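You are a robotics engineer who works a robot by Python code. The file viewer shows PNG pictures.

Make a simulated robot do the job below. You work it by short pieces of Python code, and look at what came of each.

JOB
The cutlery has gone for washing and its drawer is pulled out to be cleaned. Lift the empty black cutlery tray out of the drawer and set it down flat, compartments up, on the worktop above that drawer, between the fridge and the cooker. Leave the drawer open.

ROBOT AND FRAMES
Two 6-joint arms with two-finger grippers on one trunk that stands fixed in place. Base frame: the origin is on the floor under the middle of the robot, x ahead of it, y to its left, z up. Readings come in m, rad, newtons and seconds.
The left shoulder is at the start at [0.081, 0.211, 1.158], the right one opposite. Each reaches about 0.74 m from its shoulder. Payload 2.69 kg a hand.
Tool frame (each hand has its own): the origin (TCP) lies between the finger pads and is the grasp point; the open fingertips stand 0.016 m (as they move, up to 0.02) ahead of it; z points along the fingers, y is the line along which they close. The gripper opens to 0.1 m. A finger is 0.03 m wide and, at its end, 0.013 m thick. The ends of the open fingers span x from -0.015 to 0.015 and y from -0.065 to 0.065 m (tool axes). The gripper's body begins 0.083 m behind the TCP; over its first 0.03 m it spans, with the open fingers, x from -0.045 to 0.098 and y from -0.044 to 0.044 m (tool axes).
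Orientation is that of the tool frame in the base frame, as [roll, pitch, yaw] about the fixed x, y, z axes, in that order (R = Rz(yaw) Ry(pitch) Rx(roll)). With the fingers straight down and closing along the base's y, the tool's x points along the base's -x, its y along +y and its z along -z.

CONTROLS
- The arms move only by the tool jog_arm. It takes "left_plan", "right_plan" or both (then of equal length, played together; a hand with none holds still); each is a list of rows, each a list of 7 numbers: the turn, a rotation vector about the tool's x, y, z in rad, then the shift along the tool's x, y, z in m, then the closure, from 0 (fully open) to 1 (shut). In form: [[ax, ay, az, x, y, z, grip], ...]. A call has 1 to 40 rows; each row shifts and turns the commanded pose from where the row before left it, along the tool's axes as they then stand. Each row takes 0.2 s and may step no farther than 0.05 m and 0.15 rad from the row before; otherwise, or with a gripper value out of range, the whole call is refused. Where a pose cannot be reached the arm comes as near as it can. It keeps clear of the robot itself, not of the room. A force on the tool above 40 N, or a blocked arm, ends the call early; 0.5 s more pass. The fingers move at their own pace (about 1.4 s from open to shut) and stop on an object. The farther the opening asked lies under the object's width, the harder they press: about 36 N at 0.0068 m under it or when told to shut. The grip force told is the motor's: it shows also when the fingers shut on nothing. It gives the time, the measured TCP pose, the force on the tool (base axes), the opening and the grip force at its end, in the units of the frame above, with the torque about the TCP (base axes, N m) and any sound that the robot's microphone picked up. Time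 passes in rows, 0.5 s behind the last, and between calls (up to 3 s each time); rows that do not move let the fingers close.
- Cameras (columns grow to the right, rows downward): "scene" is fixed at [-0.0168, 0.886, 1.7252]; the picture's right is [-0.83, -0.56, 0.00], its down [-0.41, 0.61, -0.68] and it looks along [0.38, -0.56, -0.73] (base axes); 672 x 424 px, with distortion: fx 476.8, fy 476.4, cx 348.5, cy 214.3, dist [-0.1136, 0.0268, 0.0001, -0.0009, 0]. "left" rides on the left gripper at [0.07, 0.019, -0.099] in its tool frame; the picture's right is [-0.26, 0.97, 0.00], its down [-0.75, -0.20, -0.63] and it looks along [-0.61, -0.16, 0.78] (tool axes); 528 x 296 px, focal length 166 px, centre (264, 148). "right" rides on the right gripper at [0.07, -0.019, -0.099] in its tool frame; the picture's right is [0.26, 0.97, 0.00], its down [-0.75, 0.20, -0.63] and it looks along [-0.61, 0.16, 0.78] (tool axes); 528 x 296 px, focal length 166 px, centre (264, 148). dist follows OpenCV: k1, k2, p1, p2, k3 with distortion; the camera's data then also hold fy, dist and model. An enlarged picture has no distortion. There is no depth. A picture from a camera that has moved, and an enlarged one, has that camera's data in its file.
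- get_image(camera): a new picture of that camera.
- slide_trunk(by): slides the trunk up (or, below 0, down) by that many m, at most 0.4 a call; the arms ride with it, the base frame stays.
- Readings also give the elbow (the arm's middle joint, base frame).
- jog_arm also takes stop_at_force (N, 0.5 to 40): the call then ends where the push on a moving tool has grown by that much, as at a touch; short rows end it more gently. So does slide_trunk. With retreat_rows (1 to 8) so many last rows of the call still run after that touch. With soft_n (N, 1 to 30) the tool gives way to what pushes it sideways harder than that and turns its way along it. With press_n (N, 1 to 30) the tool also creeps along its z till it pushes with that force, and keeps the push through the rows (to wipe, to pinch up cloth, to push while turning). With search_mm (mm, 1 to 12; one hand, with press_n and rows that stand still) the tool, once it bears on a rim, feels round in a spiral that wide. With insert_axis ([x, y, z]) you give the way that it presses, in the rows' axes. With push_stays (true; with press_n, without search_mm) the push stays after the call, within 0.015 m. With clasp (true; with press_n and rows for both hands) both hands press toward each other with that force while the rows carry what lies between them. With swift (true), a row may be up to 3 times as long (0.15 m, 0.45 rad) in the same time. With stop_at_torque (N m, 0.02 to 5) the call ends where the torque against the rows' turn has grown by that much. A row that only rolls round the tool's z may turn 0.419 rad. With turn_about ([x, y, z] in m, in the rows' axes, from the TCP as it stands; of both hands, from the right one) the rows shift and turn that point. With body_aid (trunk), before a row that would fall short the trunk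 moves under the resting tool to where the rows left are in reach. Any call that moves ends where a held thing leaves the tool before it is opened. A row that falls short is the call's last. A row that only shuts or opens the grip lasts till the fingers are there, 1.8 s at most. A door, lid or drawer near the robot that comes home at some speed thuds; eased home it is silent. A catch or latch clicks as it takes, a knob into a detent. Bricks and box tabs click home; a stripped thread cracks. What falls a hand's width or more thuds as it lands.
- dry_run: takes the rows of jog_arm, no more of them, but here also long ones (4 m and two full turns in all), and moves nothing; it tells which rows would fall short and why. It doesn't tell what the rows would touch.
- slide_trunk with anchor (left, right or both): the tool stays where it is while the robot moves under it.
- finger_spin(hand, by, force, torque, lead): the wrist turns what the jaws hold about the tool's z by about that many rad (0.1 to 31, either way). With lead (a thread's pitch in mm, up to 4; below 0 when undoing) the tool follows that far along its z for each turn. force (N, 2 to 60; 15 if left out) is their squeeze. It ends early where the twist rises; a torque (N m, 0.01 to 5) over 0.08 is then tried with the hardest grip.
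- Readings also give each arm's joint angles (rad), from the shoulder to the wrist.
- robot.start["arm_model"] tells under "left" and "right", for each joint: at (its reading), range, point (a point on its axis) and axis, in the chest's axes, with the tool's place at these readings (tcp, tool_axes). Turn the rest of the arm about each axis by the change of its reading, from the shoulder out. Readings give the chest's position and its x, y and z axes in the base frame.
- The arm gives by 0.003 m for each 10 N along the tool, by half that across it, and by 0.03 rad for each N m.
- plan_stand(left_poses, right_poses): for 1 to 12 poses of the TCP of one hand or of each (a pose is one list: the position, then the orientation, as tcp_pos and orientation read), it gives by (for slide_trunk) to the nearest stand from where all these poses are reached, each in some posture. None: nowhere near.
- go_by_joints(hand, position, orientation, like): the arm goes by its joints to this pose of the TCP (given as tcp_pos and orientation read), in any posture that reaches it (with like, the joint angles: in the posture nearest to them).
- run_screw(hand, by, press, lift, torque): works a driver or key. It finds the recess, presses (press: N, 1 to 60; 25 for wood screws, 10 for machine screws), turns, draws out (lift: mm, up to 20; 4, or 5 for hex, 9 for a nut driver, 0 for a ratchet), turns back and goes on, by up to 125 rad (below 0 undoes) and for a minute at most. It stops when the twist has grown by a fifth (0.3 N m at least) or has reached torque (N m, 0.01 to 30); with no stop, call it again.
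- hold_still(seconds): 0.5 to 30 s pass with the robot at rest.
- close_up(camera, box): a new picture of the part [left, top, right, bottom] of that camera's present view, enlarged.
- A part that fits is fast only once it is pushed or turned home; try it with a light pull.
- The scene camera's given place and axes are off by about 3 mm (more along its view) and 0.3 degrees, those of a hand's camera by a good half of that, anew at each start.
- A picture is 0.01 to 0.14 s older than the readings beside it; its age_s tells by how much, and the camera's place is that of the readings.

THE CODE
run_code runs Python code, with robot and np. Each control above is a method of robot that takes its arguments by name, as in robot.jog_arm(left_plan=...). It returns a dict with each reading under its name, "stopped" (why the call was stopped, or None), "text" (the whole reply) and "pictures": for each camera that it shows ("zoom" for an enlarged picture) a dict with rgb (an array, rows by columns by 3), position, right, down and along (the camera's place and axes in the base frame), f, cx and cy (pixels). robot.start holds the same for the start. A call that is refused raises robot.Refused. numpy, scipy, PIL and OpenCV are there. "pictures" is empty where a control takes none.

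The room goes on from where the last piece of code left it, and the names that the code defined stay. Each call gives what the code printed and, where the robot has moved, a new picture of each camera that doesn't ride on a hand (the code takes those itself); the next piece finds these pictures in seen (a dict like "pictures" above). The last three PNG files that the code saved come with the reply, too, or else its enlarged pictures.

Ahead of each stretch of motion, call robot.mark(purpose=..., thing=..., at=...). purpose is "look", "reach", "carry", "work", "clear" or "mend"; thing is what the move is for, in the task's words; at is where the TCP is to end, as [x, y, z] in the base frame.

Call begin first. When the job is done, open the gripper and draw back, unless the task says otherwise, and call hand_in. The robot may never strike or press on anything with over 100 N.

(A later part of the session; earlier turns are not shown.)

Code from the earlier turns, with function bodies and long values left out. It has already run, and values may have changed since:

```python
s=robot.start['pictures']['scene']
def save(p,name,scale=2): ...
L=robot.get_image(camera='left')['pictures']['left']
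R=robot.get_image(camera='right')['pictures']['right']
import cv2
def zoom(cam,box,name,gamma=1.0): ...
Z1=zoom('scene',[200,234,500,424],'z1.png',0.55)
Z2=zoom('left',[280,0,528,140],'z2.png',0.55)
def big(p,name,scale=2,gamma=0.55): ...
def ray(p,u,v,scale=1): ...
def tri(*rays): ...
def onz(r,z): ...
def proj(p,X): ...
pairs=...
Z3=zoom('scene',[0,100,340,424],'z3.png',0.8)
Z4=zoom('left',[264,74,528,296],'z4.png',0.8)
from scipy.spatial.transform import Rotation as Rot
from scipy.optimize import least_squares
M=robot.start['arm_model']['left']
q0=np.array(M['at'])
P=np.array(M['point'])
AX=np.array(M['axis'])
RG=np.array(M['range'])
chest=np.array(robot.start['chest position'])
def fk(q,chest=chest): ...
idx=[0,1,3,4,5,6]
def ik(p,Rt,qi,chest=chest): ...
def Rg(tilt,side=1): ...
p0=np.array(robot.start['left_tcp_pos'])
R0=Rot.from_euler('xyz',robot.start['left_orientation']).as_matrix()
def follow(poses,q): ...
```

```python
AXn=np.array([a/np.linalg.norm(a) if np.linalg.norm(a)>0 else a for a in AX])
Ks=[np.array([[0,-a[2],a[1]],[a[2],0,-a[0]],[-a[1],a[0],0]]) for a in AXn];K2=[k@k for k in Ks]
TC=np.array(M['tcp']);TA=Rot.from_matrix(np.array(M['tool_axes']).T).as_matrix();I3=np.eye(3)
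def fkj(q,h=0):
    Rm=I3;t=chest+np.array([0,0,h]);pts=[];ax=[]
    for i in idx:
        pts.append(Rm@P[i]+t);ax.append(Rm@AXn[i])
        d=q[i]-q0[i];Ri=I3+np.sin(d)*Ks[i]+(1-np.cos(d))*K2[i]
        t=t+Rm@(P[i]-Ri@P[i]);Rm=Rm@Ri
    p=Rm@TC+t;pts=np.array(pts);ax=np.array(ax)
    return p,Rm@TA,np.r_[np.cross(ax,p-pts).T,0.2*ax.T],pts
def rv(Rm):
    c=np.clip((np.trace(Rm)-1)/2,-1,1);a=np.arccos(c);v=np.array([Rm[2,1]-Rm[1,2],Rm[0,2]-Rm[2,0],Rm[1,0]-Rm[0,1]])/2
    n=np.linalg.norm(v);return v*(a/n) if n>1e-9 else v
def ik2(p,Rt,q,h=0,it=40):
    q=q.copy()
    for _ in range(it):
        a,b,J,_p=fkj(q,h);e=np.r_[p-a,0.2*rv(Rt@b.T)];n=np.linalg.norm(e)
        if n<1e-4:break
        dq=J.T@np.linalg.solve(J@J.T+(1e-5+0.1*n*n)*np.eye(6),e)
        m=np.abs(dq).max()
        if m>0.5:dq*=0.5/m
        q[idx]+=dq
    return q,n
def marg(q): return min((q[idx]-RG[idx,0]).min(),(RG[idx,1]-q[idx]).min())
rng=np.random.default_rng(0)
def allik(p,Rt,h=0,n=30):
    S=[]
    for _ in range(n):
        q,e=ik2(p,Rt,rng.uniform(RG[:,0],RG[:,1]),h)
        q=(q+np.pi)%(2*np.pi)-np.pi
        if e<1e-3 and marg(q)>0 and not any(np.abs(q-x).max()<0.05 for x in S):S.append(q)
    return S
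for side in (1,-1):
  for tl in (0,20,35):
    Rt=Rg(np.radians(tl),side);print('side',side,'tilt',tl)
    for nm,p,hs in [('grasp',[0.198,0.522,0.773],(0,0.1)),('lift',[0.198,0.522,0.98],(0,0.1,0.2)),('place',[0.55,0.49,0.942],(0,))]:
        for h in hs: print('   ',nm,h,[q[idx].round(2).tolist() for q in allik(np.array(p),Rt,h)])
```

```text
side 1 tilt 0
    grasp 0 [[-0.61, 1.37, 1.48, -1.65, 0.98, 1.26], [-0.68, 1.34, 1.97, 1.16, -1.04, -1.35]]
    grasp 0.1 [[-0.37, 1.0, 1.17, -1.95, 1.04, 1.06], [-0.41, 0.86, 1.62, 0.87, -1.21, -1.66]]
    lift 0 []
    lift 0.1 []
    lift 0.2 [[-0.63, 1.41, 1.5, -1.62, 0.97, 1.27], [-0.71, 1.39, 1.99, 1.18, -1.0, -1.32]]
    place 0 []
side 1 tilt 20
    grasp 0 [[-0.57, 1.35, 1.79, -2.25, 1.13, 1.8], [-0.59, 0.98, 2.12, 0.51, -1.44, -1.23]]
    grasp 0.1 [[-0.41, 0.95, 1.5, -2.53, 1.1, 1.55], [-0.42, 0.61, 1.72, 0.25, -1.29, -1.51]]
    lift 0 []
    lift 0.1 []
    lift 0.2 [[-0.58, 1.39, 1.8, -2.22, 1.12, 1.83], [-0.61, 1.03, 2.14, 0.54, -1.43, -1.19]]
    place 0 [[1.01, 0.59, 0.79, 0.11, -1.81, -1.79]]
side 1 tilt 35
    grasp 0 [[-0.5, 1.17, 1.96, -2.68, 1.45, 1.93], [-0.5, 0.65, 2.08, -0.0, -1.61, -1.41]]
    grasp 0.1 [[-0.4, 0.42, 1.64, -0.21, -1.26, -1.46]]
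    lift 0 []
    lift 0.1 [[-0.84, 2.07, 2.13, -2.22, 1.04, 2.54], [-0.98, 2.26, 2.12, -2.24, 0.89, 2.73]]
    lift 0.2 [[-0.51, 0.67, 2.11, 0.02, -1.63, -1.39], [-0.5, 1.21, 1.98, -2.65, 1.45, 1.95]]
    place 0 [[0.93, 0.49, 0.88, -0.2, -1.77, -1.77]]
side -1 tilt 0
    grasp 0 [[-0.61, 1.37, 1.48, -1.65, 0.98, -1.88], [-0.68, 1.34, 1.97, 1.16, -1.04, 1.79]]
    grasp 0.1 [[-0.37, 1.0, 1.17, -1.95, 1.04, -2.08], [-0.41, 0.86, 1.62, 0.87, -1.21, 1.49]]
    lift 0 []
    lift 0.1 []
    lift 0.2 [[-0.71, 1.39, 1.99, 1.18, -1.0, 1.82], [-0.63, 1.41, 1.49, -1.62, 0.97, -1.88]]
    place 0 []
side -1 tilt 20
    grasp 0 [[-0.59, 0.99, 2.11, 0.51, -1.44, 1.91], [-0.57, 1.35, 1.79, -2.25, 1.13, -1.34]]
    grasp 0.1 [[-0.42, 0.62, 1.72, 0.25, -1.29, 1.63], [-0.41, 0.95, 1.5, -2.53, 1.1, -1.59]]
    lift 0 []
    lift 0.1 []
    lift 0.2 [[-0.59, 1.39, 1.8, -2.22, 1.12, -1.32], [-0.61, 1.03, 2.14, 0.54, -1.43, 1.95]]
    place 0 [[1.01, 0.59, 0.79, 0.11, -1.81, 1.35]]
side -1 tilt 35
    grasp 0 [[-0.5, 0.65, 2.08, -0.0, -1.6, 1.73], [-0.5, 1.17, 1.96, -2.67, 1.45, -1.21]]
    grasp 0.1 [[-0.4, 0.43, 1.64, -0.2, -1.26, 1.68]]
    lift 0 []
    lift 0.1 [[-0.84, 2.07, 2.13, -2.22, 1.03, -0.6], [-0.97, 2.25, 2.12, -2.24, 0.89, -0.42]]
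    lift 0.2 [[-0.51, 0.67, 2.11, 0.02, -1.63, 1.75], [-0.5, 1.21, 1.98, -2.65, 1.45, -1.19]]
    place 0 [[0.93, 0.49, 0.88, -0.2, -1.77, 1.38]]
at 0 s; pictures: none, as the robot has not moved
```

```python
Rz=lambda a:Rot.from_rotvec([0,0,a]).as_matrix()
def placepose(gx,tl,side,cx,cy,yaw):
    Y=Rz(np.radians(yaw));return np.array([cx,cy,0.942])+Y@np.array([gx-0.232,0,0]),Y@Rg(np.radians(tl),side)
import time;t0=time.time()
for yaw,cx in ((0,0.58),(-90,0.615)):
 for gx in (0.232,0.198,0.164):
  for tl in (0,10,20,30,40,50):
    out=[]
    for h in (-0.05,0.0,0.05,0.1,0.15):
        best=None
        for cy in np.arange(0.54,0.33,-0.02):
            p,Rt=placepose(gx,tl,-1,cx,cy,yaw)
            w=p-0.205*Rt[:,2]
            if np.linalg.norm(w-np.array([0.085,0.21,1.16+h]))>0.535: continue
            S=[q for q in allik(p,Rt,h,8) if q[5]>0 and marg(q)>0.05]
            if S: best=(h,round(cy,2),[q[idx].round(2).tolist() for q in S]);break
        if best: out.append(best)
    if out:
        print(yaw,gx,tl)
        for o in out: print('      ',*o)
print(time.time()-t0)
```

```text
0 0.232 0
       -0.05 0.38 [[1.29, 0.75, 0.41, -2.73, 1.83, -1.93]]
       0.0 0.38 [[1.19, 0.72, 0.4, -2.71, 1.74, -1.92]]
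       0.05 0.38 [[1.18, 0.68, 0.25, -2.72, 1.56, -1.96]]
       0.1 0.34 [[1.07, 0.58, 0.35, -2.72, 1.52, -1.86]]
0 0.232 40
       0.0 0.38 [[1.01, 0.46, 1.0, 2.81, 1.94, -1.84]]
       0.05 0.38 [[0.97, 0.42, 0.89, 2.8, 1.81, -1.76]]
       0.1 0.44 [[1.19, 0.49, 0.1, 2.8, 1.25, -1.64]]
0 0.232 50
       -0.05 0.54 [[1.13, 0.71, 0.64, 2.78, 1.58, -1.97]]
       0.0 0.52 [[1.05, 0.64, 0.64, 2.76, 1.55, -1.88]]
       0.05 0.5 [[1.05, 0.57, 0.5, 2.71, 1.44, -1.76], [1.23, 0.56, 0.1, 2.64, 1.24, -1.67]]
       0.1 0.44 [[1.08, 0.42, 0.34, 2.62, 1.38, -1.58]]
0 0.198 0
       -0.05 0.46 [[1.24, 0.91, 0.34, -2.7, 1.8, -2.1]]
       0.0 0.46 [[1.15, 0.87, 0.34, -2.66, 1.7, -2.09]]
       0.05 0.46 [[1.17, 0.83, 0.09, -2.68, 1.48, -2.16]]
       0.1 0.44 [[1.1, 0.76, 0.09, -2.66, 1.39, -2.12]]
       0.15 0.4 [[0.96, 0.66, 0.27, -2.64, 1.38, -2.0]]
0 0.198 10
       -0.05 0.48 [[1.16, 0.9, 0.55, -2.8, 1.83, -2.06]]
       0.0 0.48 [[1.07, 0.86, 0.54, -2.77, 1.73, -2.04]]
       0.05 0.48 [[1.03, 0.82, 0.44, -2.77, 1.58, -2.04]]
       0.1 0.46 [[0.96, 0.75, 0.42, -2.77, 1.49, -1.99]]
       0.15 0.42 [[0.9, 0.64, 0.45, -2.81, 1.42, -1.9]]
0 0.198 40
       0.1 0.38 [[0.78, 0.4, 1.08, 2.8, 1.82, -1.73]]
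       0.15 0.38 [[0.78, 0.36, 0.88, 2.78, 1.64, -1.64]]
0 0.198 50
       0.0 0.48 [[0.83, 0.62, 1.17, 2.78, 1.87, -1.93]]
       0.05 0.5 [[0.8, 0.61, 1.0, 2.79, 1.69, -1.84]]
       0.1 0.54 [[0.88, 0.62, 0.57, 2.78, 1.35, -1.75]]
       0.15 0.48 [[1.05, 0.46, 0.13, 2.61, 1.15, -1.5], [0.88, 0.47, 0.49, 2.67, 1.33, -1.59]]
0 0.164 0
       -0.05 0.52 [[1.28, 1.03, 0.15, -2.73, 1.7, -2.28]]
       0.0 0.52 [[1.17, 0.99, 0.16, -2.66, 1.61, -2.27]]
       0.05 0.5 [[0.96, 0.93, 0.4, -2.54, 1.62, -2.16]]
       0.1 0.48 [[0.87, 0.86, 0.43, -2.53, 1.54, -2.11]]
       0.15 0.46 [[0.84, 0.78, 0.35, -2.55, 1.41, -2.1]]
0 0.164 10
       -0.05 0.54 [[1.11, 1.02, 0.49, -2.74, 1.77, -2.19]]
       0.0 0.54 [[1.02, 0.99, 0.48, -2.7, 1.67, -2.16]]
       0.05 0.54 [[0.98, 0.94, 0.36, -2.7, 1.52, -2.17]]
       0.1 0.52 [[0.89, 0.87, 0.4, -2.68, 1.45, -2.11]]
       0.15 0.5 [[0.88, 0.78, 0.3, -2.71, 1.31, -2.09]]
0 0.164 20
       -0.05 0.52 [[0.95, 0.98, 0.89, -2.79, 1.91, -2.02]]
       0.0 0.54 [[0.9, 0.96, 0.77, -2.79, 1.74, -2.04]]
       0.05 0.54 [[0.84, 0.91, 0.7, -2.79, 1.61, -2.02]]
0 0.164 40
       0.1 0.38 [[0.64, 0.41, 1.35, 2.81, 1.94, -1.77]]
       0.15 0.38 [[0.62, 0.36, 1.19, 2.79, 1.78, -1.69]]
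0 0.164 50
       0.05 0.48 [[0.65, 0.61, 1.31, 2.81, 1.87, -1.87]]
       0.1 0.5 [[0.63, 0.59, 1.12, 2.81, 1.67, -1.79]]
       0.15 0.54 [[0.7, 0.6, 0.73, 2.8, 1.35, -1.7]]
-90 0.232 10
       -0.05 0.38 [[1.27, 0.75, 0.4, -2.67, 1.65, 2.79]]
       0.0 0.38 [[1.19, 0.71, 0.39, -2.65, 1.55, 2.79]]
       0.05 0.38 [[1.17, 0.67, 0.22, -2.65, 1.38, 2.74]]
       0.1 0.34 [[1.07, 0.57, 0.32, -2.67, 1.33, 2.84]]
-90 0.232 20
       -0.05 0.46 [[1.2, 0.89, 0.33, -2.51, 1.45, 2.62]]
       0.0 0.46 [[1.13, 0.85, 0.29, -2.47, 1.34, 2.59]]
       0.05 0.44 [[1.01, 0.79, 0.39, -2.46, 1.28, 2.65]]
       0.1 0.42 [[0.95, 0.71, 0.35, -2.46, 1.16, 2.66]]
       0.15 0.38 [[0.9, 0.61, 0.35, -2.51, 1.06, 2.72]]
-90 0.232 30
       -0.05 0.5 [[1.05, 0.97, 0.43, -2.29, 1.31, 2.55]]
       0.0 0.5 [[0.98, 0.93, 0.38, -2.26, 1.2, 2.51]]
       0.05 0.5 [[0.99, 0.87, 0.18, -2.22, 1.04, 2.37]]
       0.1 0.48 [[0.94, 0.79, 0.14, -2.19, 0.92, 2.34]]
       0.15 0.44 [[0.83, 0.69, 0.26, -2.23, 0.85, 2.45]]
-90 0.232 40
       -0.05 0.54 [[0.97, 1.03, 0.37, -2.06, 1.13, 2.39]]
       0.0 0.54 [[0.92, 0.97, 0.28, -2.0, 1.01, 2.28]]
       0.05 0.52 [[0.81, 0.9, 0.35, -1.98, 0.92, 2.31]]
       0.1 0.5 [[0.76, 0.81, 0.31, -1.94, 0.81, 2.26]]
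       0.15 0.46 [[0.69, 0.71, 0.37, -1.99, 0.71, 2.31]]
-90 0.232 50
       -0.05 0.52 [[0.7, 1.04, 0.75, -1.88, 0.98, 2.55]]
       0.0 0.54 [[0.71, 0.98, 0.52, -1.78, 0.87, 2.3]]
       0.05 0.54 [[0.72, 0.89, 0.34, -1.67, 0.78, 2.08]]
       0.1 0.52 [[0.69, 0.8, 0.26, -1.58, 0.67, 1.94]]
       0.15 0.48 [[0.63, 0.68, 0.3, -1.56, 0.56, 1.91]]
-90 0.198 10
       -0.05 0.36 [[1.34, 0.76, 0.25, -2.69, 1.58, 2.73]]
       0.0 0.36 [[1.25, 0.73, 0.24, -2.66, 1.48, 2.72]]
       0.05 0.34 [[1.14, 0.67, 0.31, -2.65, 1.42, 2.77]]
-90 0.198 20
       -0.05 0.42 [[1.18, 0.89, 0.4, -2.5, 1.48, 2.65]]
       0.0 0.42 [[1.09, 0.85, 0.37, -2.47, 1.37, 2.63]]
       0.05 0.42 [[1.09, 0.8, 0.18, -2.46, 1.19, 2.54]]
       0.1 0.38 [[0.93, 0.71, 0.4, -2.47, 1.18, 2.69]]
       0.15 0.36 [[0.97, 0.62, 0.16, -2.47, 0.97, 2.61]]
-90 0.198 30
       -0.05 0.48 [[1.14, 0.98, 0.24, -2.31, 1.25, 2.44]]
       0.0 0.48 [[1.1, 0.93, 0.13, -2.26, 1.12, 2.36]]
       0.05 0.46 [[0.94, 0.87, 0.29, -2.23, 1.07, 2.44]]
       0.1 0.44 [[0.88, 0.79, 0.26, -2.21, 0.96, 2.43]]
       0.15 0.38 [[0.74, 0.67, 0.51, -2.33, 0.93, 2.65]]
-90 0.198 40
       -0.05 0.52 [[1.11, 1.03, 0.09, -2.07, 1.06, 2.2]]
       0.0 0.5 [[0.88, 0.97, 0.36, -2.01, 1.03, 2.34]]
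       0.05 0.48 [[0.78, 0.9, 0.42, -1.99, 0.94, 2.37]]
       0.1 0.46 [[0.73, 0.81, 0.38, -1.97, 0.82, 2.32]]
       0.15 0.44 [[0.76, 0.71, 0.19, -1.87, 0.67, 2.13]]
-90 0.198 50
       -0.05 0.54 [[0.93, 1.04, 0.21, -1.77, 0.96, 2.1]]
       0.0 0.52 [[0.77, 0.97, 0.38, -1.73, 0.87, 2.17]]
       0.05 0.5 [[0.69, 0.89, 0.41, -1.7, 0.78, 2.14]]
       0.1 0.48 [[0.66, 0.8, 0.34, -1.63, 0.67, 2.02]]
       0.15 0.44 [[0.6, 0.68, 0.37, -1.62, 0.55, 1.98]]
-90 0.164 20
       -0.05 0.4 [[1.27, 0.9, 0.19, -2.53, 1.39, 2.55]]
       0.0 0.38 [[1.07, 0.84, 0.43, -2.47, 1.39, 2.67]]
       0.05 0.38 [[1.04, 0.8, 0.29, -2.45, 1.24, 2.6]]
       0.1 0.36 [[1.0, 0.72, 0.24, -2.45, 1.12, 2.6]]
-90 0.164 30
       -0.05 0.44 [[1.1, 0.98, 0.34, -2.3, 1.28, 2.5]]
       0.0 0.44 [[1.03, 0.93, 0.27, -2.26, 1.16, 2.44]]
       0.05 0.42 [[0.91, 0.86, 0.37, -2.23, 1.09, 2.5]]
       0.1 0.4 [[0.85, 0.79, 0.34, -2.23, 0.98, 2.48]]
       0.15 0.38 [[0.9, 0.7, 0.09, -2.17, 0.79, 2.33]]
-90 0.164 40
       -0.05 0.48 [[1.03, 1.03, 0.25, -2.06, 1.1, 2.3]]
       0.0 0.46 [[0.85, 0.97, 0.43, -2.02, 1.04, 2.4]]
       0.05 0.46 [[0.86, 0.9, 0.24, -1.95, 0.9, 2.22]]
       0.1 0.42 [[0.71, 0.81, 0.44, -2.0, 0.83, 2.37]]
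       0.15 0.4 [[0.72, 0.71, 0.28, -1.93, 0.69, 2.22]]
-90 0.164 50
       -0.05 0.5 [[0.88, 1.04, 0.32, -1.78, 0.97, 2.18]]
       0.0 0.5 [[0.89, 0.97, 0.13, -1.68, 0.87, 1.97]]
       0.05 0.48 [[0.78, 0.89, 0.21, -1.62, 0.78, 1.97]]
       0.1 0.46 [[0.77, 0.79, 0.09, -1.49, 0.68, 1.78]]
       0.15 0.42 [[0.68, 0.68, 0.19, -1.48, 0.56, 1.79]]
9.652984142303467
at 0 s; pictures: none, as the robot has not moved
```

```python
def follow2(poses,q,h,n=10):
    out=[]
    for (pa,Ra),(pb,Rb) in zip(poses[:-1],poses[1:]):
        w=rv(Rb@Ra.T);em=0;mm=9;sv=9
        for u in np.linspace(0,1,n+1)[1:]:
            q,e=ik2(pa+(pb-pa)*u,Rot.from_rotvec(w*u).as_matrix()@Ra,q,h);em=max(e,em);mm=min(mm,marg(q));sv=min(sv,np.linalg.svd(fkj(q,h)[2])[1][-1])
        out.append((q[idx].round(2),round(em,4),round(mm,2),round(sv,4),fkj(q,h)[3][2].round(3)))
    return out
qg=np.array([-0.4,1.0,0,1.3,-2.1,1.05,-1.9])
for gx in (0.232,0.198,0.164):
  for tl in (0,10,15,20,30):
    Rt=Rg(np.radians(tl),-1);q=qg.copy();zmax=None
    for z in np.arange(0.66,1.0,0.005):
        q,e=ik2(np.array([gx,0.522,z]),Rt,q,0)
        if e>1e-3 or (marg(q)<0.05 and z>0.75) or np.linalg.svd(fkj(q)[2])[1][-1]<0.015:break
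        zmax=z;qq=q
    print(gx,tl,'highest TCP z at h=0',round(zmax,3),qq[idx].round(2))
# drawer walls
print('drawer right wall top', [onz(ray(Z1,*a,2),z) for a in [(552,70),(1135,390)] for z in (0.82,0.84)])
print('from left cam', [onz(ray(Z2,*a,3),z) for a in [(58,112),(165,880)] for z in (0.82,0.84)])
print('front top', [onz(ray(Z1,*a,2),z) for a in [(1174,338),(1203,352)] for z in (0.85,0.86)])
print('tray rim', [onz(ray(Z1,*a,2),0.792) for a in [(1088,432),(1060,405),(660,190),(610,198),(215,668),(1000,610),(870,820)]])
print('tray rim L', [onz(ray(Z2,*a,3),0.792) for a in [(1262,5),(1080,460),(1010,520),(240,702)]])
print('left wall top', [onz(ray(Z1,*a,2),z) for a in [(70,600),(385,840)] for z in (0.82,0.84)],[onz(ray(Z2,*a,3),z) for a in [(1385,10),(1130,580)] for z in (0.82,0.84)])
```

```text
0.232 0 highest TCP z at h=0 0.845 [-0.78  1.74  1.55 -1.27  0.84 -1.88]
0.232 10 highest TCP z at h=0 0.845 [-0.77  1.81  1.69 -1.57  0.8  -1.53]
0.232 15 highest TCP z at h=0 0.845 [-0.69  1.76  1.76 -1.78  0.91 -1.36]
0.232 20 highest TCP z at h=0 0.855 [-0.68  1.82  1.84 -1.89  0.95 -1.19]
0.232 30 highest TCP z at h=0 0.88 [-0.62  1.87  2.   -2.08  1.14 -0.96]
0.198 0 highest TCP z at h=0 0.82 [-0.89  1.69  1.58 -1.3   0.74 -1.91]
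0.198 10 highest TCP z at h=0 0.82 [-0.87  1.76  1.72 -1.66  0.71 -1.49]
0.198 15 highest TCP z at h=0 0.825 [-0.86  1.8   1.8  -1.84  0.75 -1.28]
0.198 20 highest TCP z at h=0 0.835 [-0.86  1.87  1.88 -1.98  0.79 -1.06]
0.198 30 highest TCP z at h=0 0.86 [-0.8   1.93  2.05 -2.18  1.   -0.78]
0.164 0 highest TCP z at h=0 0.805 [-1.03  1.69  1.6  -1.25  0.6  -1.98]
0.164 10 highest TCP z at h=0 0.805 [-1.02  1.77  1.74 -1.7   0.57 -1.46]
0.164 15 highest TCP z at h=0 0.81 [-1.    1.82  1.83 -1.93  0.62 -1.18]
0.164 20 highest TCP z at h=0 0.82 [-1.    1.9   1.92 -2.11  0.68 -0.91]
0.164 30 highest TCP z at h=0 0.845 [-0.96  1.97  2.1  -2.33  0.92 -0.61]
drawer right wall top [array([0.4386, 0.327 , 0.82  ]), array([0.4286, 0.3394, 0.84  ]), array([0.0786, 0.3279, 0.82  ]), array([0.0765, 0.3402, 0.84  ])]
from left cam [array([0.1414, 0.3192, 0.82  ]), array([0.1405, 0.3172, 0.84  ]), array([0.4531, 0.3182, 0.82  ]), array([0.4376, 0.3162, 0.84  ])]
front top [array([0.072 , 0.3095, 0.85  ]), array([0.0709, 0.3161, 0.86  ]), array([0.057 , 0.3088, 0.85  ]), array([0.0561, 0.3154, 0.86  ])]
tray rim [array([0.091 , 0.3457, 0.792 ]), array([0.1096, 0.34  , 0.792 ]), array([0.3531, 0.3445, 0.792 ]), array([0.3729, 0.3644, 0.792 ]), array([0.3731, 0.6829, 0.792 ]), array([0.0842, 0.4536, 0.792 ]), array([0.0867, 0.5714, 0.792 ])]
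tray rim L [array([0.2166, 0.703 , 0.792 ]), array([0.36  , 0.7033, 0.792 ]), array([0.3796, 0.6847, 0.792 ]), array([0.3804, 0.3666, 0.792 ])]
left wall top [array([0.4386, 0.7028, 0.82  ]), array([0.4285, 0.7069, 0.84  ]), array([0.2505, 0.7038, 0.82  ]), array([0.2446, 0.7078, 0.84  ])] [array([0.2219, 0.7134, 0.82  ]), array([0.2173, 0.693 , 0.84  ]), array([0.4036, 0.7157, 0.82  ]), array([0.3905, 0.6952, 0.84  ])]
at 0 s; pictures: none, as the robot has not moved
```

```python
def pose(r): return np.array(r['left_tcp_pos']),Rot.from_euler('xyz',r['left_orientation']).as_matrix()
def rows_from(poses,start,grip):
    p,Rm=start;rows=[]
    for i,(pn,Rn) in enumerate(poses):
        g=grip[i] if hasattr(grip,'__len__') else grip
        rows.append([*map(float,rv(Rm.T@Rn)),*map(float,Rm.T@(pn-p)),float(g)]);p,Rm=pn,Rn
    return rows
def report(poses,q,h):
    for p,Rt in poses:
        q,e=ik2(p,Rt,q,h);J=fkj(q,h)
        print(p.round(3),'z',Rt[:,2].round(2),q[idx].round(2),'e',round(e,4),'m',round(marg(q),2),'sv',round(np.linalg.svd(J[2])[1][-1],3),'elb',J[3][2].round(2))
    return q
RG10=Rg(np.radians(10),-1)
pre=np.array([0.232,0.514,0.84])
qpre,e=ik2(pre,RG10,np.array([-0.7,1.7,0,1.7,-1.6,0.85,-1.5]),0);print(qpre,e)
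N=18
us=[0.5-0.5*np.cos(np.pi*i/N) for i in range(1,N+1)]
path=[fkj(q0+(qpre-q0)*u)[:2] for u in us]
report(path,q0,0)
rows=rows_from(path,(p0,R0),0)
print(np.linalg.norm(np.array(rows)[:,:3],axis=1).max(),np.linalg.norm(np.array(rows)[:,3:6],axis=1).max())
tail=[(np.array(a),RG10) for a in ([0.215,0.514,0.828],[0.202,0.514,0.813],[0.198,0.514,0.795],[0.198,0.514,0.771])]
report(tail,qpre,0)
print(robot.dry_run(left_plan=rows_from(path+tail,(p0,R0),0))['text'])
eul=Rot.from_matrix(RG10).as_euler('xyz').tolist()
print(robot.plan_stand(left_poses=[[0.551,0.474,0.942,*eul]])['text'])
for h in (0,0.03,0.05,0.07): report([(np.array([0.551,0.474,0.942]),RG10)],np.array([1.03,0.82,0,0.44,-2.77,1.58,-2.04]),h)
```

```text
[-0.69372962  1.73389346  0.          1.71973348 -1.66698417  0.88895094
 -1.48209105] 5.216757917009767e-06
[0.196 0.258 1.149] z [ 0. -0. -1.] [ 0.62  2.16  2.32 -0.73  1.63 -2.35] e 0.0 m 0.2 sv 0.036 elb [0.06 0.45 1.32]
[0.203 0.259 1.146] z [ 0.   -0.02 -1.  ] [ 0.59  2.15  2.3  -0.75  1.62 -2.33] e 0.0 m 0.21 sv 0.035 elb [0.06 0.45 1.32]
[0.215 0.261 1.141] z [ 0.01 -0.03 -1.  ] [ 0.54  2.13  2.28 -0.78  1.59 -2.3 ] e 0.0 m 0.23 sv 0.033 elb [0.07 0.45 1.31]
[0.232 0.265 1.132] z [ 0.02 -0.06 -1.  ] [ 0.47  2.11  2.25 -0.83  1.55 -2.25] e 0.0 m 0.26 sv 0.031 elb [0.07 0.46 1.31]
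[0.25  0.272 1.119] z [ 0.03 -0.08 -1.  ] [ 0.39  2.08  2.21 -0.89  1.5  -2.2 ] e 0.0 m 0.3 sv 0.028 elb [0.08 0.46 1.3 ]
[0.27  0.283 1.102] z [ 0.05 -0.1  -0.99] [ 0.3   2.05  2.17 -0.96  1.45 -2.14] e 0.0 m 0.34 sv 0.025 elb [0.09 0.46 1.29]
[0.29  0.297 1.081] z [ 0.06 -0.11 -0.99] [ 0.19  2.02  2.12 -1.03  1.39 -2.07] e 0.0001 m 0.39 sv 0.02 elb [0.09 0.47 1.28]
[0.306 0.316 1.054] z [ 0.08 -0.1  -0.99] [ 0.08  1.98  2.07 -1.11  1.33 -2.  ] e 0.0 m 0.44 sv 0.016 elb [0.1  0.47 1.27]
[0.317 0.339 1.024] z [ 0.09 -0.09 -0.99] [-0.03  1.95  2.02 -1.19  1.26 -1.92] e 0.0 m 0.49 sv 0.011 elb [0.1  0.48 1.26]
[0.322 0.365 0.991] z [ 0.09 -0.07 -0.99] [-0.14  1.9   1.97 -1.28  1.21 -1.84] e 0.0001 m 0.54 sv 0.004 elb [0.1  0.49 1.24]
[0.319 0.393 0.958] z [ 0.09 -0.03 -1.  ] [-0.24  1.85  1.92 -1.37  1.17 -1.76] e 0.0001 m 0.6 sv 0.003 elb [0.09 0.49 1.23]
[0.309 0.421 0.928] z [ 0.08  0.01 -1.  ] [-0.36  1.84  1.87 -1.43  1.08 -1.7 ] e 0.0 m 0.64 sv 0.006 elb [0.09 0.49 1.22]
[0.295 0.447 0.9  ] z [ 0.07  0.05 -1.  ] [-0.46  1.81  1.83 -1.5   1.02 -1.64] e 0.0 m 0.69 sv 0.011 elb [0.08 0.49 1.22]
[0.277 0.47  0.878] z [ 0.05  0.09 -0.99] [-0.54  1.78  1.79 -1.56  0.98 -1.58] e 0.0001 m 0.61 sv 0.016 elb [0.07 0.5  1.21]
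[0.26  0.489 0.861] z [ 0.03  0.13 -0.99] [-0.6   1.76  1.76 -1.6   0.94 -1.54] e 0.0001 m 0.55 sv 0.019 elb [0.06 0.5  1.2 ]
[0.245 0.503 0.849] z [ 0.01  0.15 -0.99] [-0.65  1.75  1.74 -1.64  0.91 -1.51] e 0.0 m 0.5 sv 0.022 elb [0.06 0.5  1.2 ]
[0.235 0.511 0.842] z [ 0.    0.17 -0.99] [-0.68  1.74  1.72 -1.66  0.89 -1.49] e 0.0 m 0.47 sv 0.024 elb [0.06 0.5  1.2 ]
[0.232 0.514 0.84 ] z [ 0.    0.17 -0.98] [-0.69  1.73  1.72 -1.67  0.89 -1.48] e 0.0 m 0.46 sv 0.025 elb [0.05 0.5  1.2 ]
0.14729412272434897 0.043164022012126095
[0.215 0.514 0.828] z [ 0.    0.17 -0.98] [-0.77  1.73  1.73 -1.69  0.82 -1.46] e 0.0 m 0.39 sv 0.026 elb [0.05 0.5  1.2 ]
[0.202 0.514 0.813] z [ 0.    0.17 -0.98] [-0.76  1.65  1.74 -1.77  0.84 -1.46] e 0.0 m 0.39 sv 0.036 elb [0.03 0.5  1.18]
[0.198 0.514 0.795] z [ 0.    0.17 -0.98] [-0.69  1.52  1.72 -1.87  0.93 -1.49] e 0.0 m 0.47 sv 0.05 elb [0.02 0.5  1.15]
[0.198 0.514 0.771] z [ 0.    0.17 -0.98] [-0.6   1.38  1.67 -1.97  1.01 -1.55] e 0.0001 m 0.55 sv 0.063 elb [0.01 0.49 1.11]
every row is in reach
by: None
[0.551 0.474 0.942] z [ 0.    0.17 -0.98] [ 1.09  0.85  0.51 -2.79  1.72 -2.03] e 0.0001 m 0.08 sv 0.031 elb [0.32 0.38 1.12]
[0.551 0.474 0.942] z [ 0.    0.17 -0.98] [ 1.06  0.82  0.46 -2.78  1.63 -2.03] e 0.0 m 0.08 sv 0.027 elb [0.32 0.37 1.14]
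[0.551 0.474 0.942] z [ 0.    0.17 -0.98] [ 1.05  0.8   0.4  -2.79  1.57 -2.04] e 0.0 m 0.07 sv 0.023 elb [0.32 0.37 1.16]
[0.551 0.474 0.942] z [ 0.    0.17 -0.98] [ 1.07  0.78  0.3  -2.8   1.48 -2.05] e 0.0 m 0.06 sv 0.014 elb [0.32 0.37 1.18]
at 0 s; pictures: scene
```

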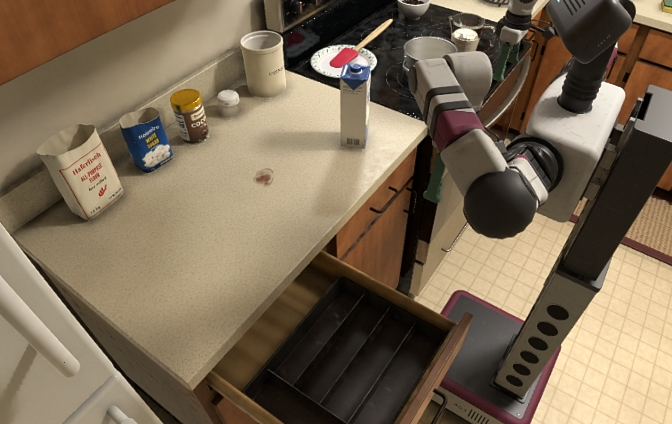

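```python
for tl in (0,5,10,15,20):
    Rt=Rg(np.radians(tl),-1);eu=Rot.from_matrix(Rt).as_euler('xyz').tolist()
    for x,y in ((0.551,0.474),(0.551,0.45),(0.551,0.42),(0.54,0.474),(0.52,0.48),(0.52,0.50),(0.52,0.52)):
        a=robot.plan_stand(left_poses=[[x,y,0.942,*eu]])['text']
        rr=rows_from(path+[(np.array([0.30,0.51,0.85]),Rt),(np.array([0.42,0.5,0.89]),Rt),(np.array([x,y,0.90]),Rt)],(p0,R0),0)
        print(tl,x,y,a,'|',robot.dry_run(left_plan=rr)['text'])
```

```text
0 0.551 0.474 by: None | left hand would fall short: row 21 (row 21: joint 3 at its end (1 is at the shoulder); short by 0.012 m and 0.0 rad; the last pose is in reach with the trunk moved by -0.05 m; with body_aid the robot looks for a place from which the rows are in reach)
0 0.551 0.45 by: None | every row is in reach
0 0.551 0.42 by: None | every row is in reach
0 0.54 0.474 by: None | every row is in reach
0 0.52 0.48 by: None | every row is in reach
0 0.52 0.5 by: None | every row is in reach
0 0.52 0.52 by: None | left hand would fall short: row 21 (row 21: the arm is stretched; short by 0.01 m and 0.0 rad; the last pose is in reach with the trunk moved by -0.05 m; with body_aid the robot looks for a place from which the rows are in reach)
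5 0.551 0.474 by: None | every row is in reach
5 0.551 0.45 by: None | every row is in reach
5 0.551 0.42 by: 0.0 | every row is in reach
5 0.54 0.474 by: None | every row is in reach
5 0.52 0.48 by: 0.0 | every row is in reach
5 0.52 0.5 by: None | every row is in reach
5 0.52 0.52 by: None | every row is in reach
10 0.551 0.474 by: None | every row is in reach
10 0.551 0.45 by: None | every row is in reach
10 0.551 0.42 by: 0.0 | every row is in reach
10 0.54 0.474 by: None | every row is in reach
10 0.52 0.48 by: 0.0 | every row is in reach
10 0.52 0.5 by: 0.0 | every row is in reach
10 0.52 0.52 by: None | every row is in reach
15 0.551 0.474 by: None | every row is in reach
15 0.551 0.45 by: 0.0 | every row is in reach
15 0.551 0.42 by: 0.0 | every row is in reach
15 0.54 0.474 by: 0.0 | every row is in reach
15 0.52 0.48 by: 0.0 | every row is in reach
15 0.52 0.5 by: 0.0 | every row is in reach
15 0.52 0.52 by: 0.0 | every row is in reach
20 0.551 0.474 by: 0.0 | left hand would fall short: row 21 (row 21: joint 4 at its end (1 is at the shoulder); short by 0.013 m and 0.017 rad; another posture of the arm reaches the last pose; with body_aid the robot looks for a place from which the rows are in reach)
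20 0.551 0.45 by: 0.0 | left hand would fall short: row 21 (row 21: joint 4 at its end (1 is at the shoulder); short by 0.019 m and 0.0 rad; another posture of the arm reaches the last pose; with body_aid the robot looks for a place from which the rows are in reach)
20 0.551 0.42 by: 0.0 | left hand would fall short: row 21 (row 21: joint 4 at its end (1 is at the shoulder); short by 0.027 m and 0.0 rad; another posture of the arm reaches the last pose; with body_aid the robot looks for a place from which the rows are in reach)
20 0.54 0.474 by: 0.0 | every row is in reach
20 0.52 0.48 by: 0.0 | every row is in reach
20 0.52 0.5 by: 0.0 | every row is in reach
20 0.52 0.52 by: 0.0 | every row is in reach
at 0 s; pictures: scene
```

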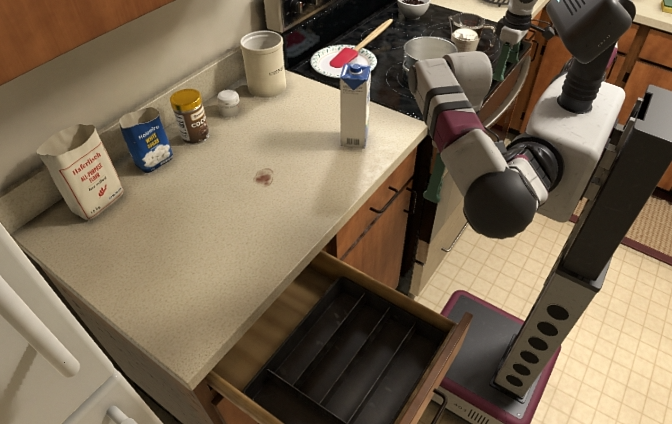

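```python
RT=Rg(np.radians(12),-1);eul=Rot.from_matrix(RT).as_euler('xyz').tolist()
pre=np.array([0.222,0.514,0.836])
qpre,e=ik2(pre,RT,qpre,0);report([(pre,RT)],qpre,0)
robot.mark(purpose='reach',thing='black cutlery tray',at=[0.198,0.514,0.771])
r=robot.go_by_joints(hand='left',position=pre.tolist(),orientation=eul,like=qpre.tolist())
print(r['text'])
L2=robot.get_image(camera='left')['pictures']['left'];big(L2,'left.png',3,0.6)
print({k:v for k,v in L2.items() if k!='rgb'})
Z5=zoom('scene',[200,234,500,424],'z1.png',0.55);big(Z5,'z1.png')
```

```text
[0.222 0.514 0.836] z [ 0.    0.21 -0.98] [-0.75  1.76  1.76 -1.73  0.84 -1.4 ] e 0.0 m 0.41 sv 0.023 elb [0.06 0.5  1.21]
time: 2.9
left_tcp_pos: [0.2227, 0.5147, 0.8357]
left_orientation: [-3.139, 0.208, -1.566]
left_ft_force: [0.4, -0.2, 0.4]
left_wrist_torque: [-0.02, -0.02, 0.0]
left_opening: 0.0998
left_grasp_force: 0.0
left_joint angles: [-0.744, 1.763, 0.0, 1.756, -1.721, 0.845, -1.403]
left_elbow: [0.056, 0.4981, 1.2049]
right_tcp_pos: [0.2705, -0.2864, 1.0951]
right_orientation: [3.141, -0.001, -3.141]
right_ft_force: [-0.6, 0.2, -0.6]
right_wrist_torque: [0.0, -0.01, 0.0]
right_opening: 0.1
right_grasp_force: 0.0
right_joint angles: [0.134, 2.279, 0.0, 2.175, -0.892, 1.306, -2.641]
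right_elbow: [0.0838, -0.4298, 1.3419]
trunk travel left (down, up): [-0.712, 0.228]
chest position: [0.0004, -0.0003, 1.1551]
chest axes: [[1.0, 0.0001, -0.0001], [-0.0001, 1.0, 0.0], [0.0001, 0.0, 1.0]]
{'position': array([0.2042, 0.4256, 0.9184]), 'right': array([-0.9671,  0.2487,  0.053 ]), 'down': array([0.198 , 0.6057, 0.7707]), 'along': array([ 0.1596,  0.7559, -0.635 ]), 'f': 166.4, 'cx': 264.0, 'cy': 148.0, 'age_s': 0.076}
z1.png (422, 672, 3) {'position': array([-0.0168,  0.886 ,  1.7252]), 'right': array([-0.828 , -0.5607,  0.    ]), 'down': array([-0.4118,  0.6081, -0.6788]), 'along': array([ 0.3806, -0.562 , -0.7344]), 'f': 1020.0, 'cx': 332.1, 'cy': -42.2, 'age_s': 0.08}
at 3 s; pictures: scene, left.png, z1.png
```

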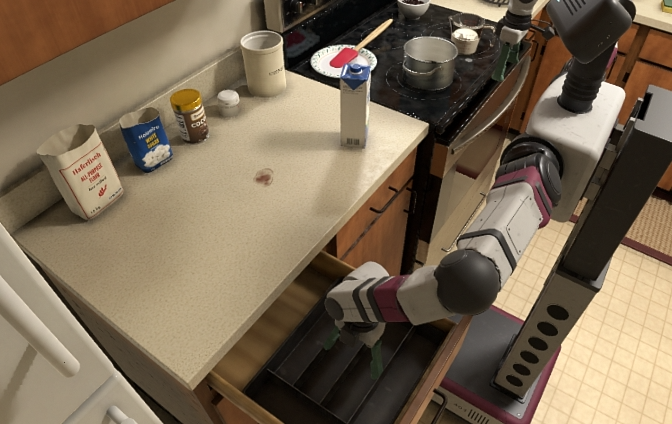

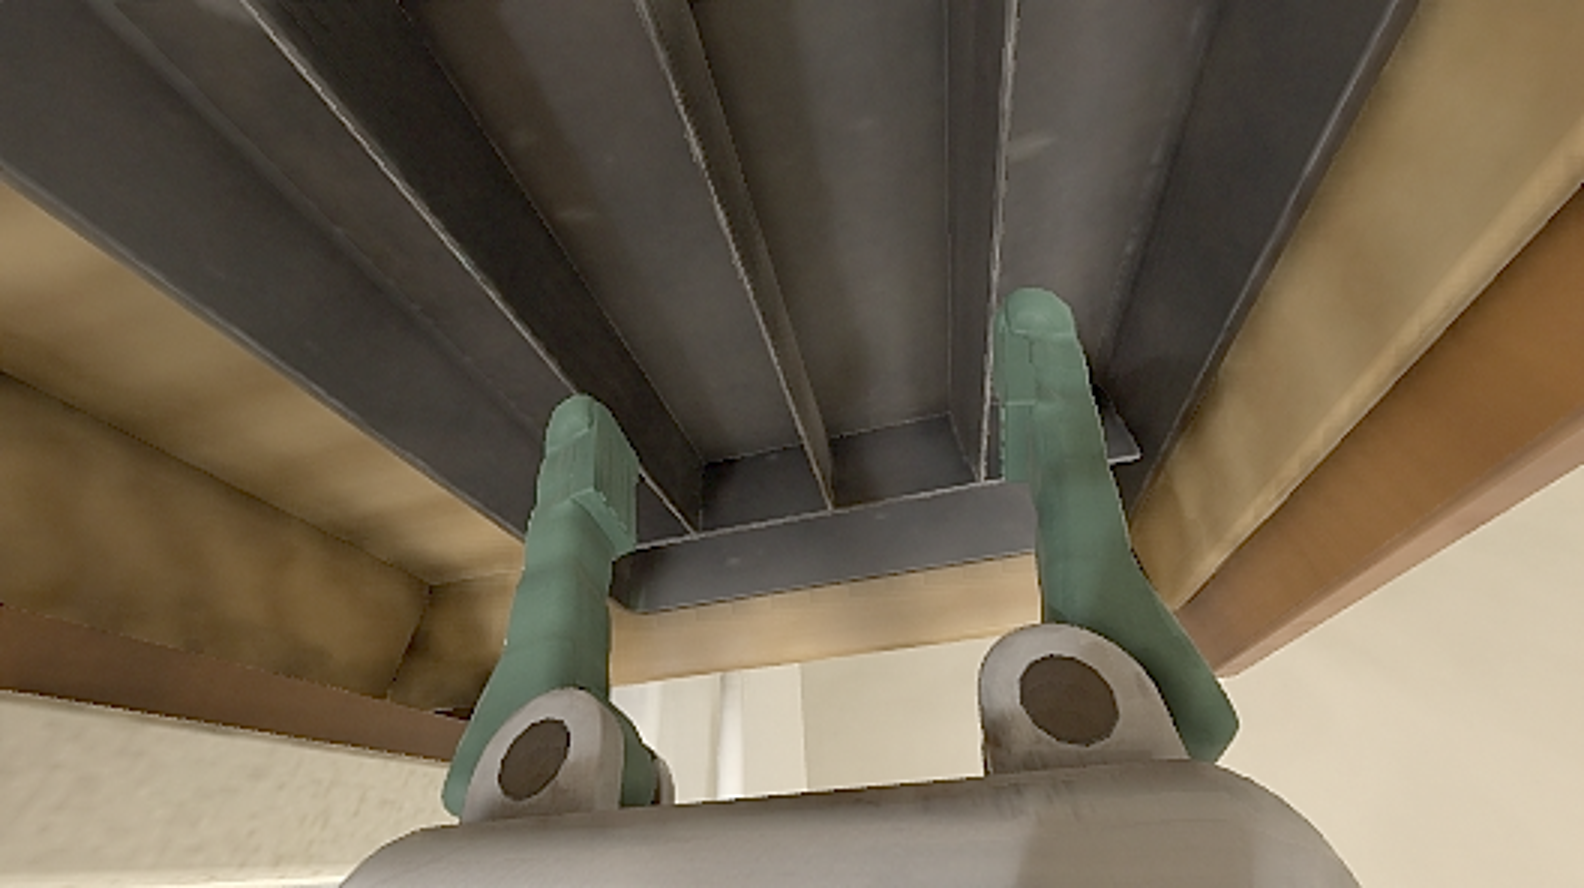

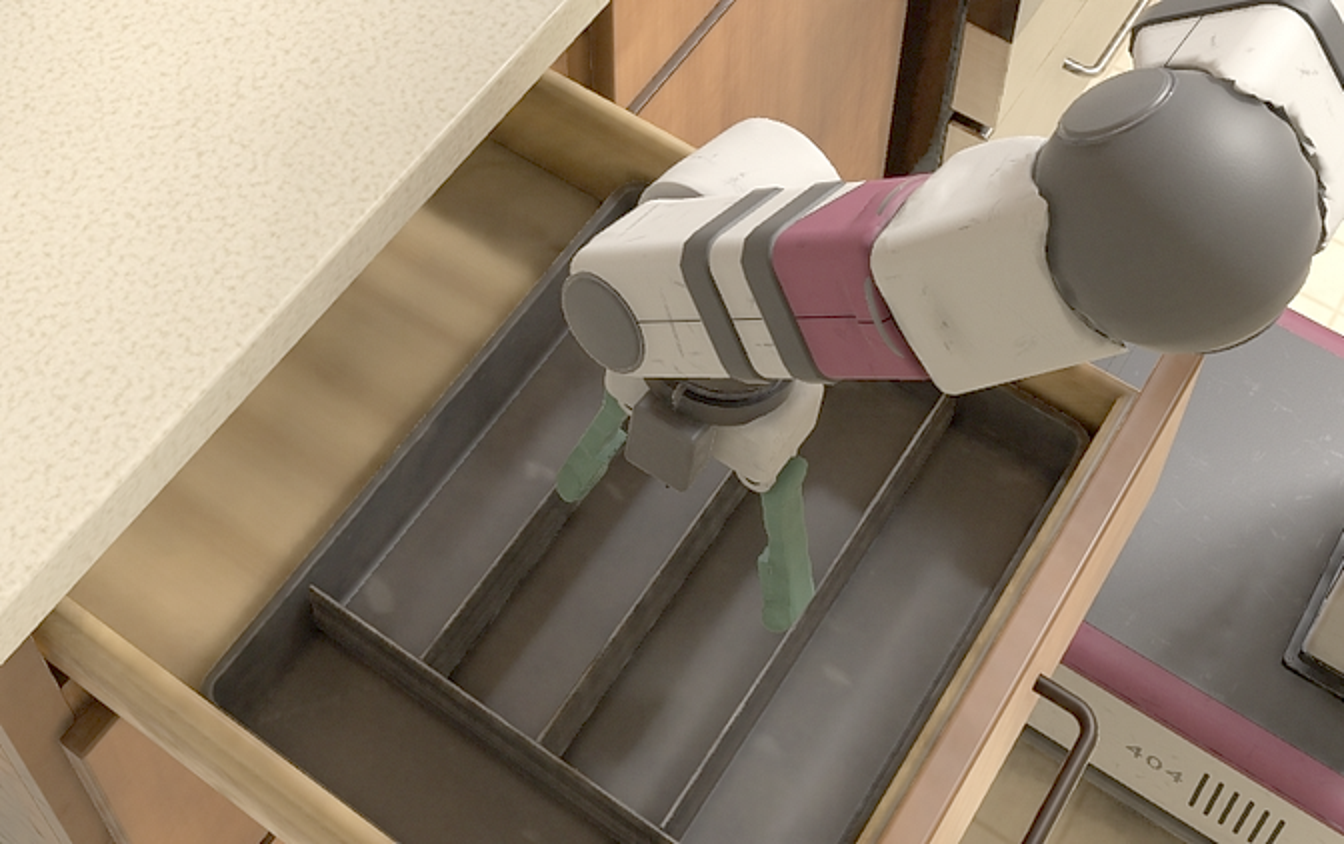

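```python
print('d1x',tri(ray(Z1,422,660,2),ray(Z2,903,361,3),ray(L2,696,535,3)),tri(ray(Z2,903,361,3),ray(L2,696,535,3)))
print('d2x',tri(ray(Z1,539,741,2),ray(Z2,963,148,3),ray(L2,832,510,3)))
print('d3x',tri(ray(Z1,663,828,2),ray(L2,982,481,2+1)))
print('floor mark',tri(ray(Z1,612,490,2),ray(Z2,478,398,3),ray(L2,575,214,3)))
print('floor d2x',tri(ray(Z2,878,133,3),ray(L2,830,438,3)))
for z in (0.782,0.787):
  print(z)
  for k,pp in {'d1':[(243,0),(560,378),(696,535)],'d2':[(641,0),(740,275),(832,510)],'d3':[(1012,0),(996,270),(982,481)]}.items():
    print('  ',k,[onz(ray(L2,*a,3),z) for a in pp])
for z in (0.74,0.745,0.75):
  print(z,'bottom d1',[onz(ray(L2,*a,3),z) for a in [(400,0),(705,462)]],'d3',[onz(ray(L2,*a,3),z) for a in [(946,0),(948,413)]])
print('rim',[onz(ray(L2,*a,3),0.793) for a in [(0,178),(520,538),(1418,0),(1150,490),(660,611),(1030,553)]])
```

```text
d1x (array([0.2985, 0.6249, 0.7925]), [0.0029, 0.0036, 0.002]) (array([0.297 , 0.6187, 0.7983]), [0.002, 0.002])
d2x (array([0.2306, 0.6246, 0.7925]), [0.0024, 0.0035, 0.0021])
d3x (array([0.1607, 0.6259, 0.793 ]), [0.0004, 0.0004])
floor mark (array([0.2875, 0.487 , 0.7446]), [0.0011, 0.0015, 0.0014])
floor d2x (array([0.2263, 0.6136, 0.7614]), [0.0013, 0.0013])
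0.782
   d1 [array([0.3078, 0.4199, 0.782 ]), array([0.3087, 0.5254, 0.782 ]), array([0.3074, 0.6456, 0.782 ])]
   d2 [array([0.2325, 0.4399, 0.782 ]), array([0.2336, 0.5046, 0.782 ]), array([0.2324, 0.6452, 0.782 ])]
   d3 [array([0.1579, 0.4597, 0.782 ]), array([0.1574, 0.5251, 0.782 ]), array([0.1573, 0.6435, 0.782 ])]
0.787
   d1 [array([0.304 , 0.4201, 0.787 ]), array([0.3048, 0.5218, 0.787 ]), array([0.3036, 0.6376, 0.787 ])]
   d2 [array([0.2315, 0.4394, 0.787 ]), array([0.2326, 0.5017, 0.787 ]), array([0.2314, 0.6372, 0.787 ])]
   d3 [array([0.1596, 0.4585, 0.787 ]), array([0.1591, 0.5215, 0.787 ]), array([0.159 , 0.6356, 0.787 ])]
0.74 bottom d1 [array([0.3016, 0.4282, 0.74  ]), array([0.3014, 0.6371, 0.74  ])] d3 [array([0.1614, 0.4655, 0.74  ]), array([0.1632, 0.6377, 0.74  ])]
0.745 bottom d1 [array([0.2989, 0.4282, 0.745 ]), array([0.2987, 0.6311, 0.745 ])] d3 [array([0.1626, 0.4644, 0.745 ]), array([0.1644, 0.6318, 0.745 ])]
0.75 bottom d1 [array([0.2961, 0.4281, 0.75  ]), array([0.296 , 0.6252, 0.75  ])] d3 [array([0.1638, 0.4633, 0.75  ]), array([0.1655, 0.6259, 0.75  ])]
rim [array([0.3804, 0.4297, 0.793 ]), array([0.379 , 0.6022, 0.793 ]), array([0.0816, 0.4783, 0.793 ]), array([0.082 , 0.6605, 0.793 ]), array([0.3584, 0.71  , 0.793 ]), array([0.1316, 0.71  , 0.793 ])]
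at 3 s; pictures: none, as the robot has not moved
```

```python
G=np.array([0.196,0.515,0.777])
cmd=(pre,RT)
pts=[[0.217,0.514,0.833],[0.207,0.5145,0.825],[0.199,0.515,0.812],[0.196,0.515,0.796],[0.196,0.515,0.783],G]
ps=[(np.array(a),RT) for a in pts]
report(ps,qpre,0)
rows=rows_from(ps,cmd,0)
print(robot.dry_run(left_plan=rows)['text'])
robot.mark(purpose='reach',thing='black cutlery tray',at=G.tolist())
r=robot.jog_arm(left_plan=rows)
def show(r):
    print({k:r[k] for k in r if k.startswith('left') or k in('stopped','time','chest position')})
    ex=[l for l in r['text'].split('\n') if not l.startswith(('left_','right_','chest','trunk travel','time'))]
    if ex: print(ex)
show(r)
if r['stopped'] is None and np.linalg.norm(pose(r)[0]-G)<0.005 and np.linalg.norm(r['left_ft_force'])<3:
    r=robot.jog_arm(left_plan=[[0,0,0,0,0,0,0.37],[0,0,0,0,0,0,0.37]]);show(r)
L3=robot.get_image(camera='left')['pictures']['left'];big(L3,'left.png',3,0.6)
Z5=zoom('scene',[200,234,500,424],'z1.png',0.55);big(Z5,'z1.png')
```

```text
[0.217 0.514 0.833] z [ 0.    0.21 -0.98] [-0.77  1.77  1.77 -1.73  0.82 -1.39] e 0.0001 m 0.38 sv 0.023 elb [0.06 0.5  1.21]
[0.207 0.514 0.825] z [ 0.    0.21 -0.98] [-0.8   1.75  1.77 -1.76  0.8  -1.38] e 0.0 m 0.36 sv 0.026 elb [0.05 0.5  1.2 ]
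[0.199 0.515 0.812] z [ 0.    0.21 -0.98] [-0.76  1.65  1.77 -1.84  0.85 -1.4 ] e 0.0 m 0.39 sv 0.037 elb [0.03 0.5  1.18]
[0.196 0.515 0.796] z [ 0.    0.21 -0.98] [-0.69  1.53  1.75 -1.92  0.93 -1.43] e 0.0001 m 0.46 sv 0.05 elb [0.02 0.5  1.15]
[0.196 0.515 0.783] z [ 0.    0.21 -0.98] [-0.64  1.45  1.72 -1.98  0.99 -1.46] e 0.0 m 0.51 sv 0.058 elb [0.01 0.49 1.13]
[0.196 0.515 0.777] z [ 0.    0.21 -0.98] [-0.62  1.41  1.71 -2.01  1.   -1.48] e 0.0 m 0.53 sv 0.06 elb [0.01 0.49 1.12]
every row is in reach
{'stopped': None, 'time': 4.5, 'left_tcp_pos': [0.1963, 0.5159, 0.7763], 'left_orientation': [3.137, 0.208, -1.569], 'left_ft_force': [-0.9, 0.3, 0.6], 'left_wrist_torque': [-0.02, 0.03, 0.0], 'left_opening': 0.0998, 'left_grasp_force': 0.1, 'left_joint angles': [-0.618, 1.412, 0.0, 1.71, -2.002, 1.012, -1.48], 'left_elbow': [0.0062, 0.4904, 1.1212], "left joints allow a turn about the tool's z of": [1.396, -4.363], 'chest position': [0.0003, -0.0001, 1.1551]}
["left joints allow a turn about the tool's z of: [1.396, -4.363]"]
{'stopped': None, 'time': 5.9, 'left_tcp_pos': [0.1953, 0.5138, 0.7775], 'left_orientation': [3.138, 0.208, -1.569], 'left_ft_force': [0.1, -0.5, -0.1], 'left_mean force': [0.12, -0.23, -0.14], 'left_wrist_torque': [-0.01, -0.06, 0.02], 'left_opening': 0.078, 'left_grasp_force': 35.6, 'left_joint angles': [-0.621, 1.414, 0.0, 1.714, -2.004, 1.009, -1.477], 'left_elbow': [0.0091, 0.4905, 1.1203], "left joints allow a turn about the tool's z of": [1.396, -4.363], 'chest position': [0.0004, -0.0002, 1.1551]}
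["left joints allow a turn about the tool's z of: [1.396, -4.363]"]
z1.png (422, 672, 3) {'position': array([-0.0168,  0.886 ,  1.7252]), 'right': array([-0.828 , -0.5607,  0.    ]), 'down': array([-0.4118,  0.6081, -0.6788]), 'along': array([ 0.3806, -0.562 , -0.7344]), 'f': 1020.0, 'cx': 332.1, 'cy': -42.2, 'age_s': 0.103}
at 6 s; pictures: scene, left.png, z1.png
```

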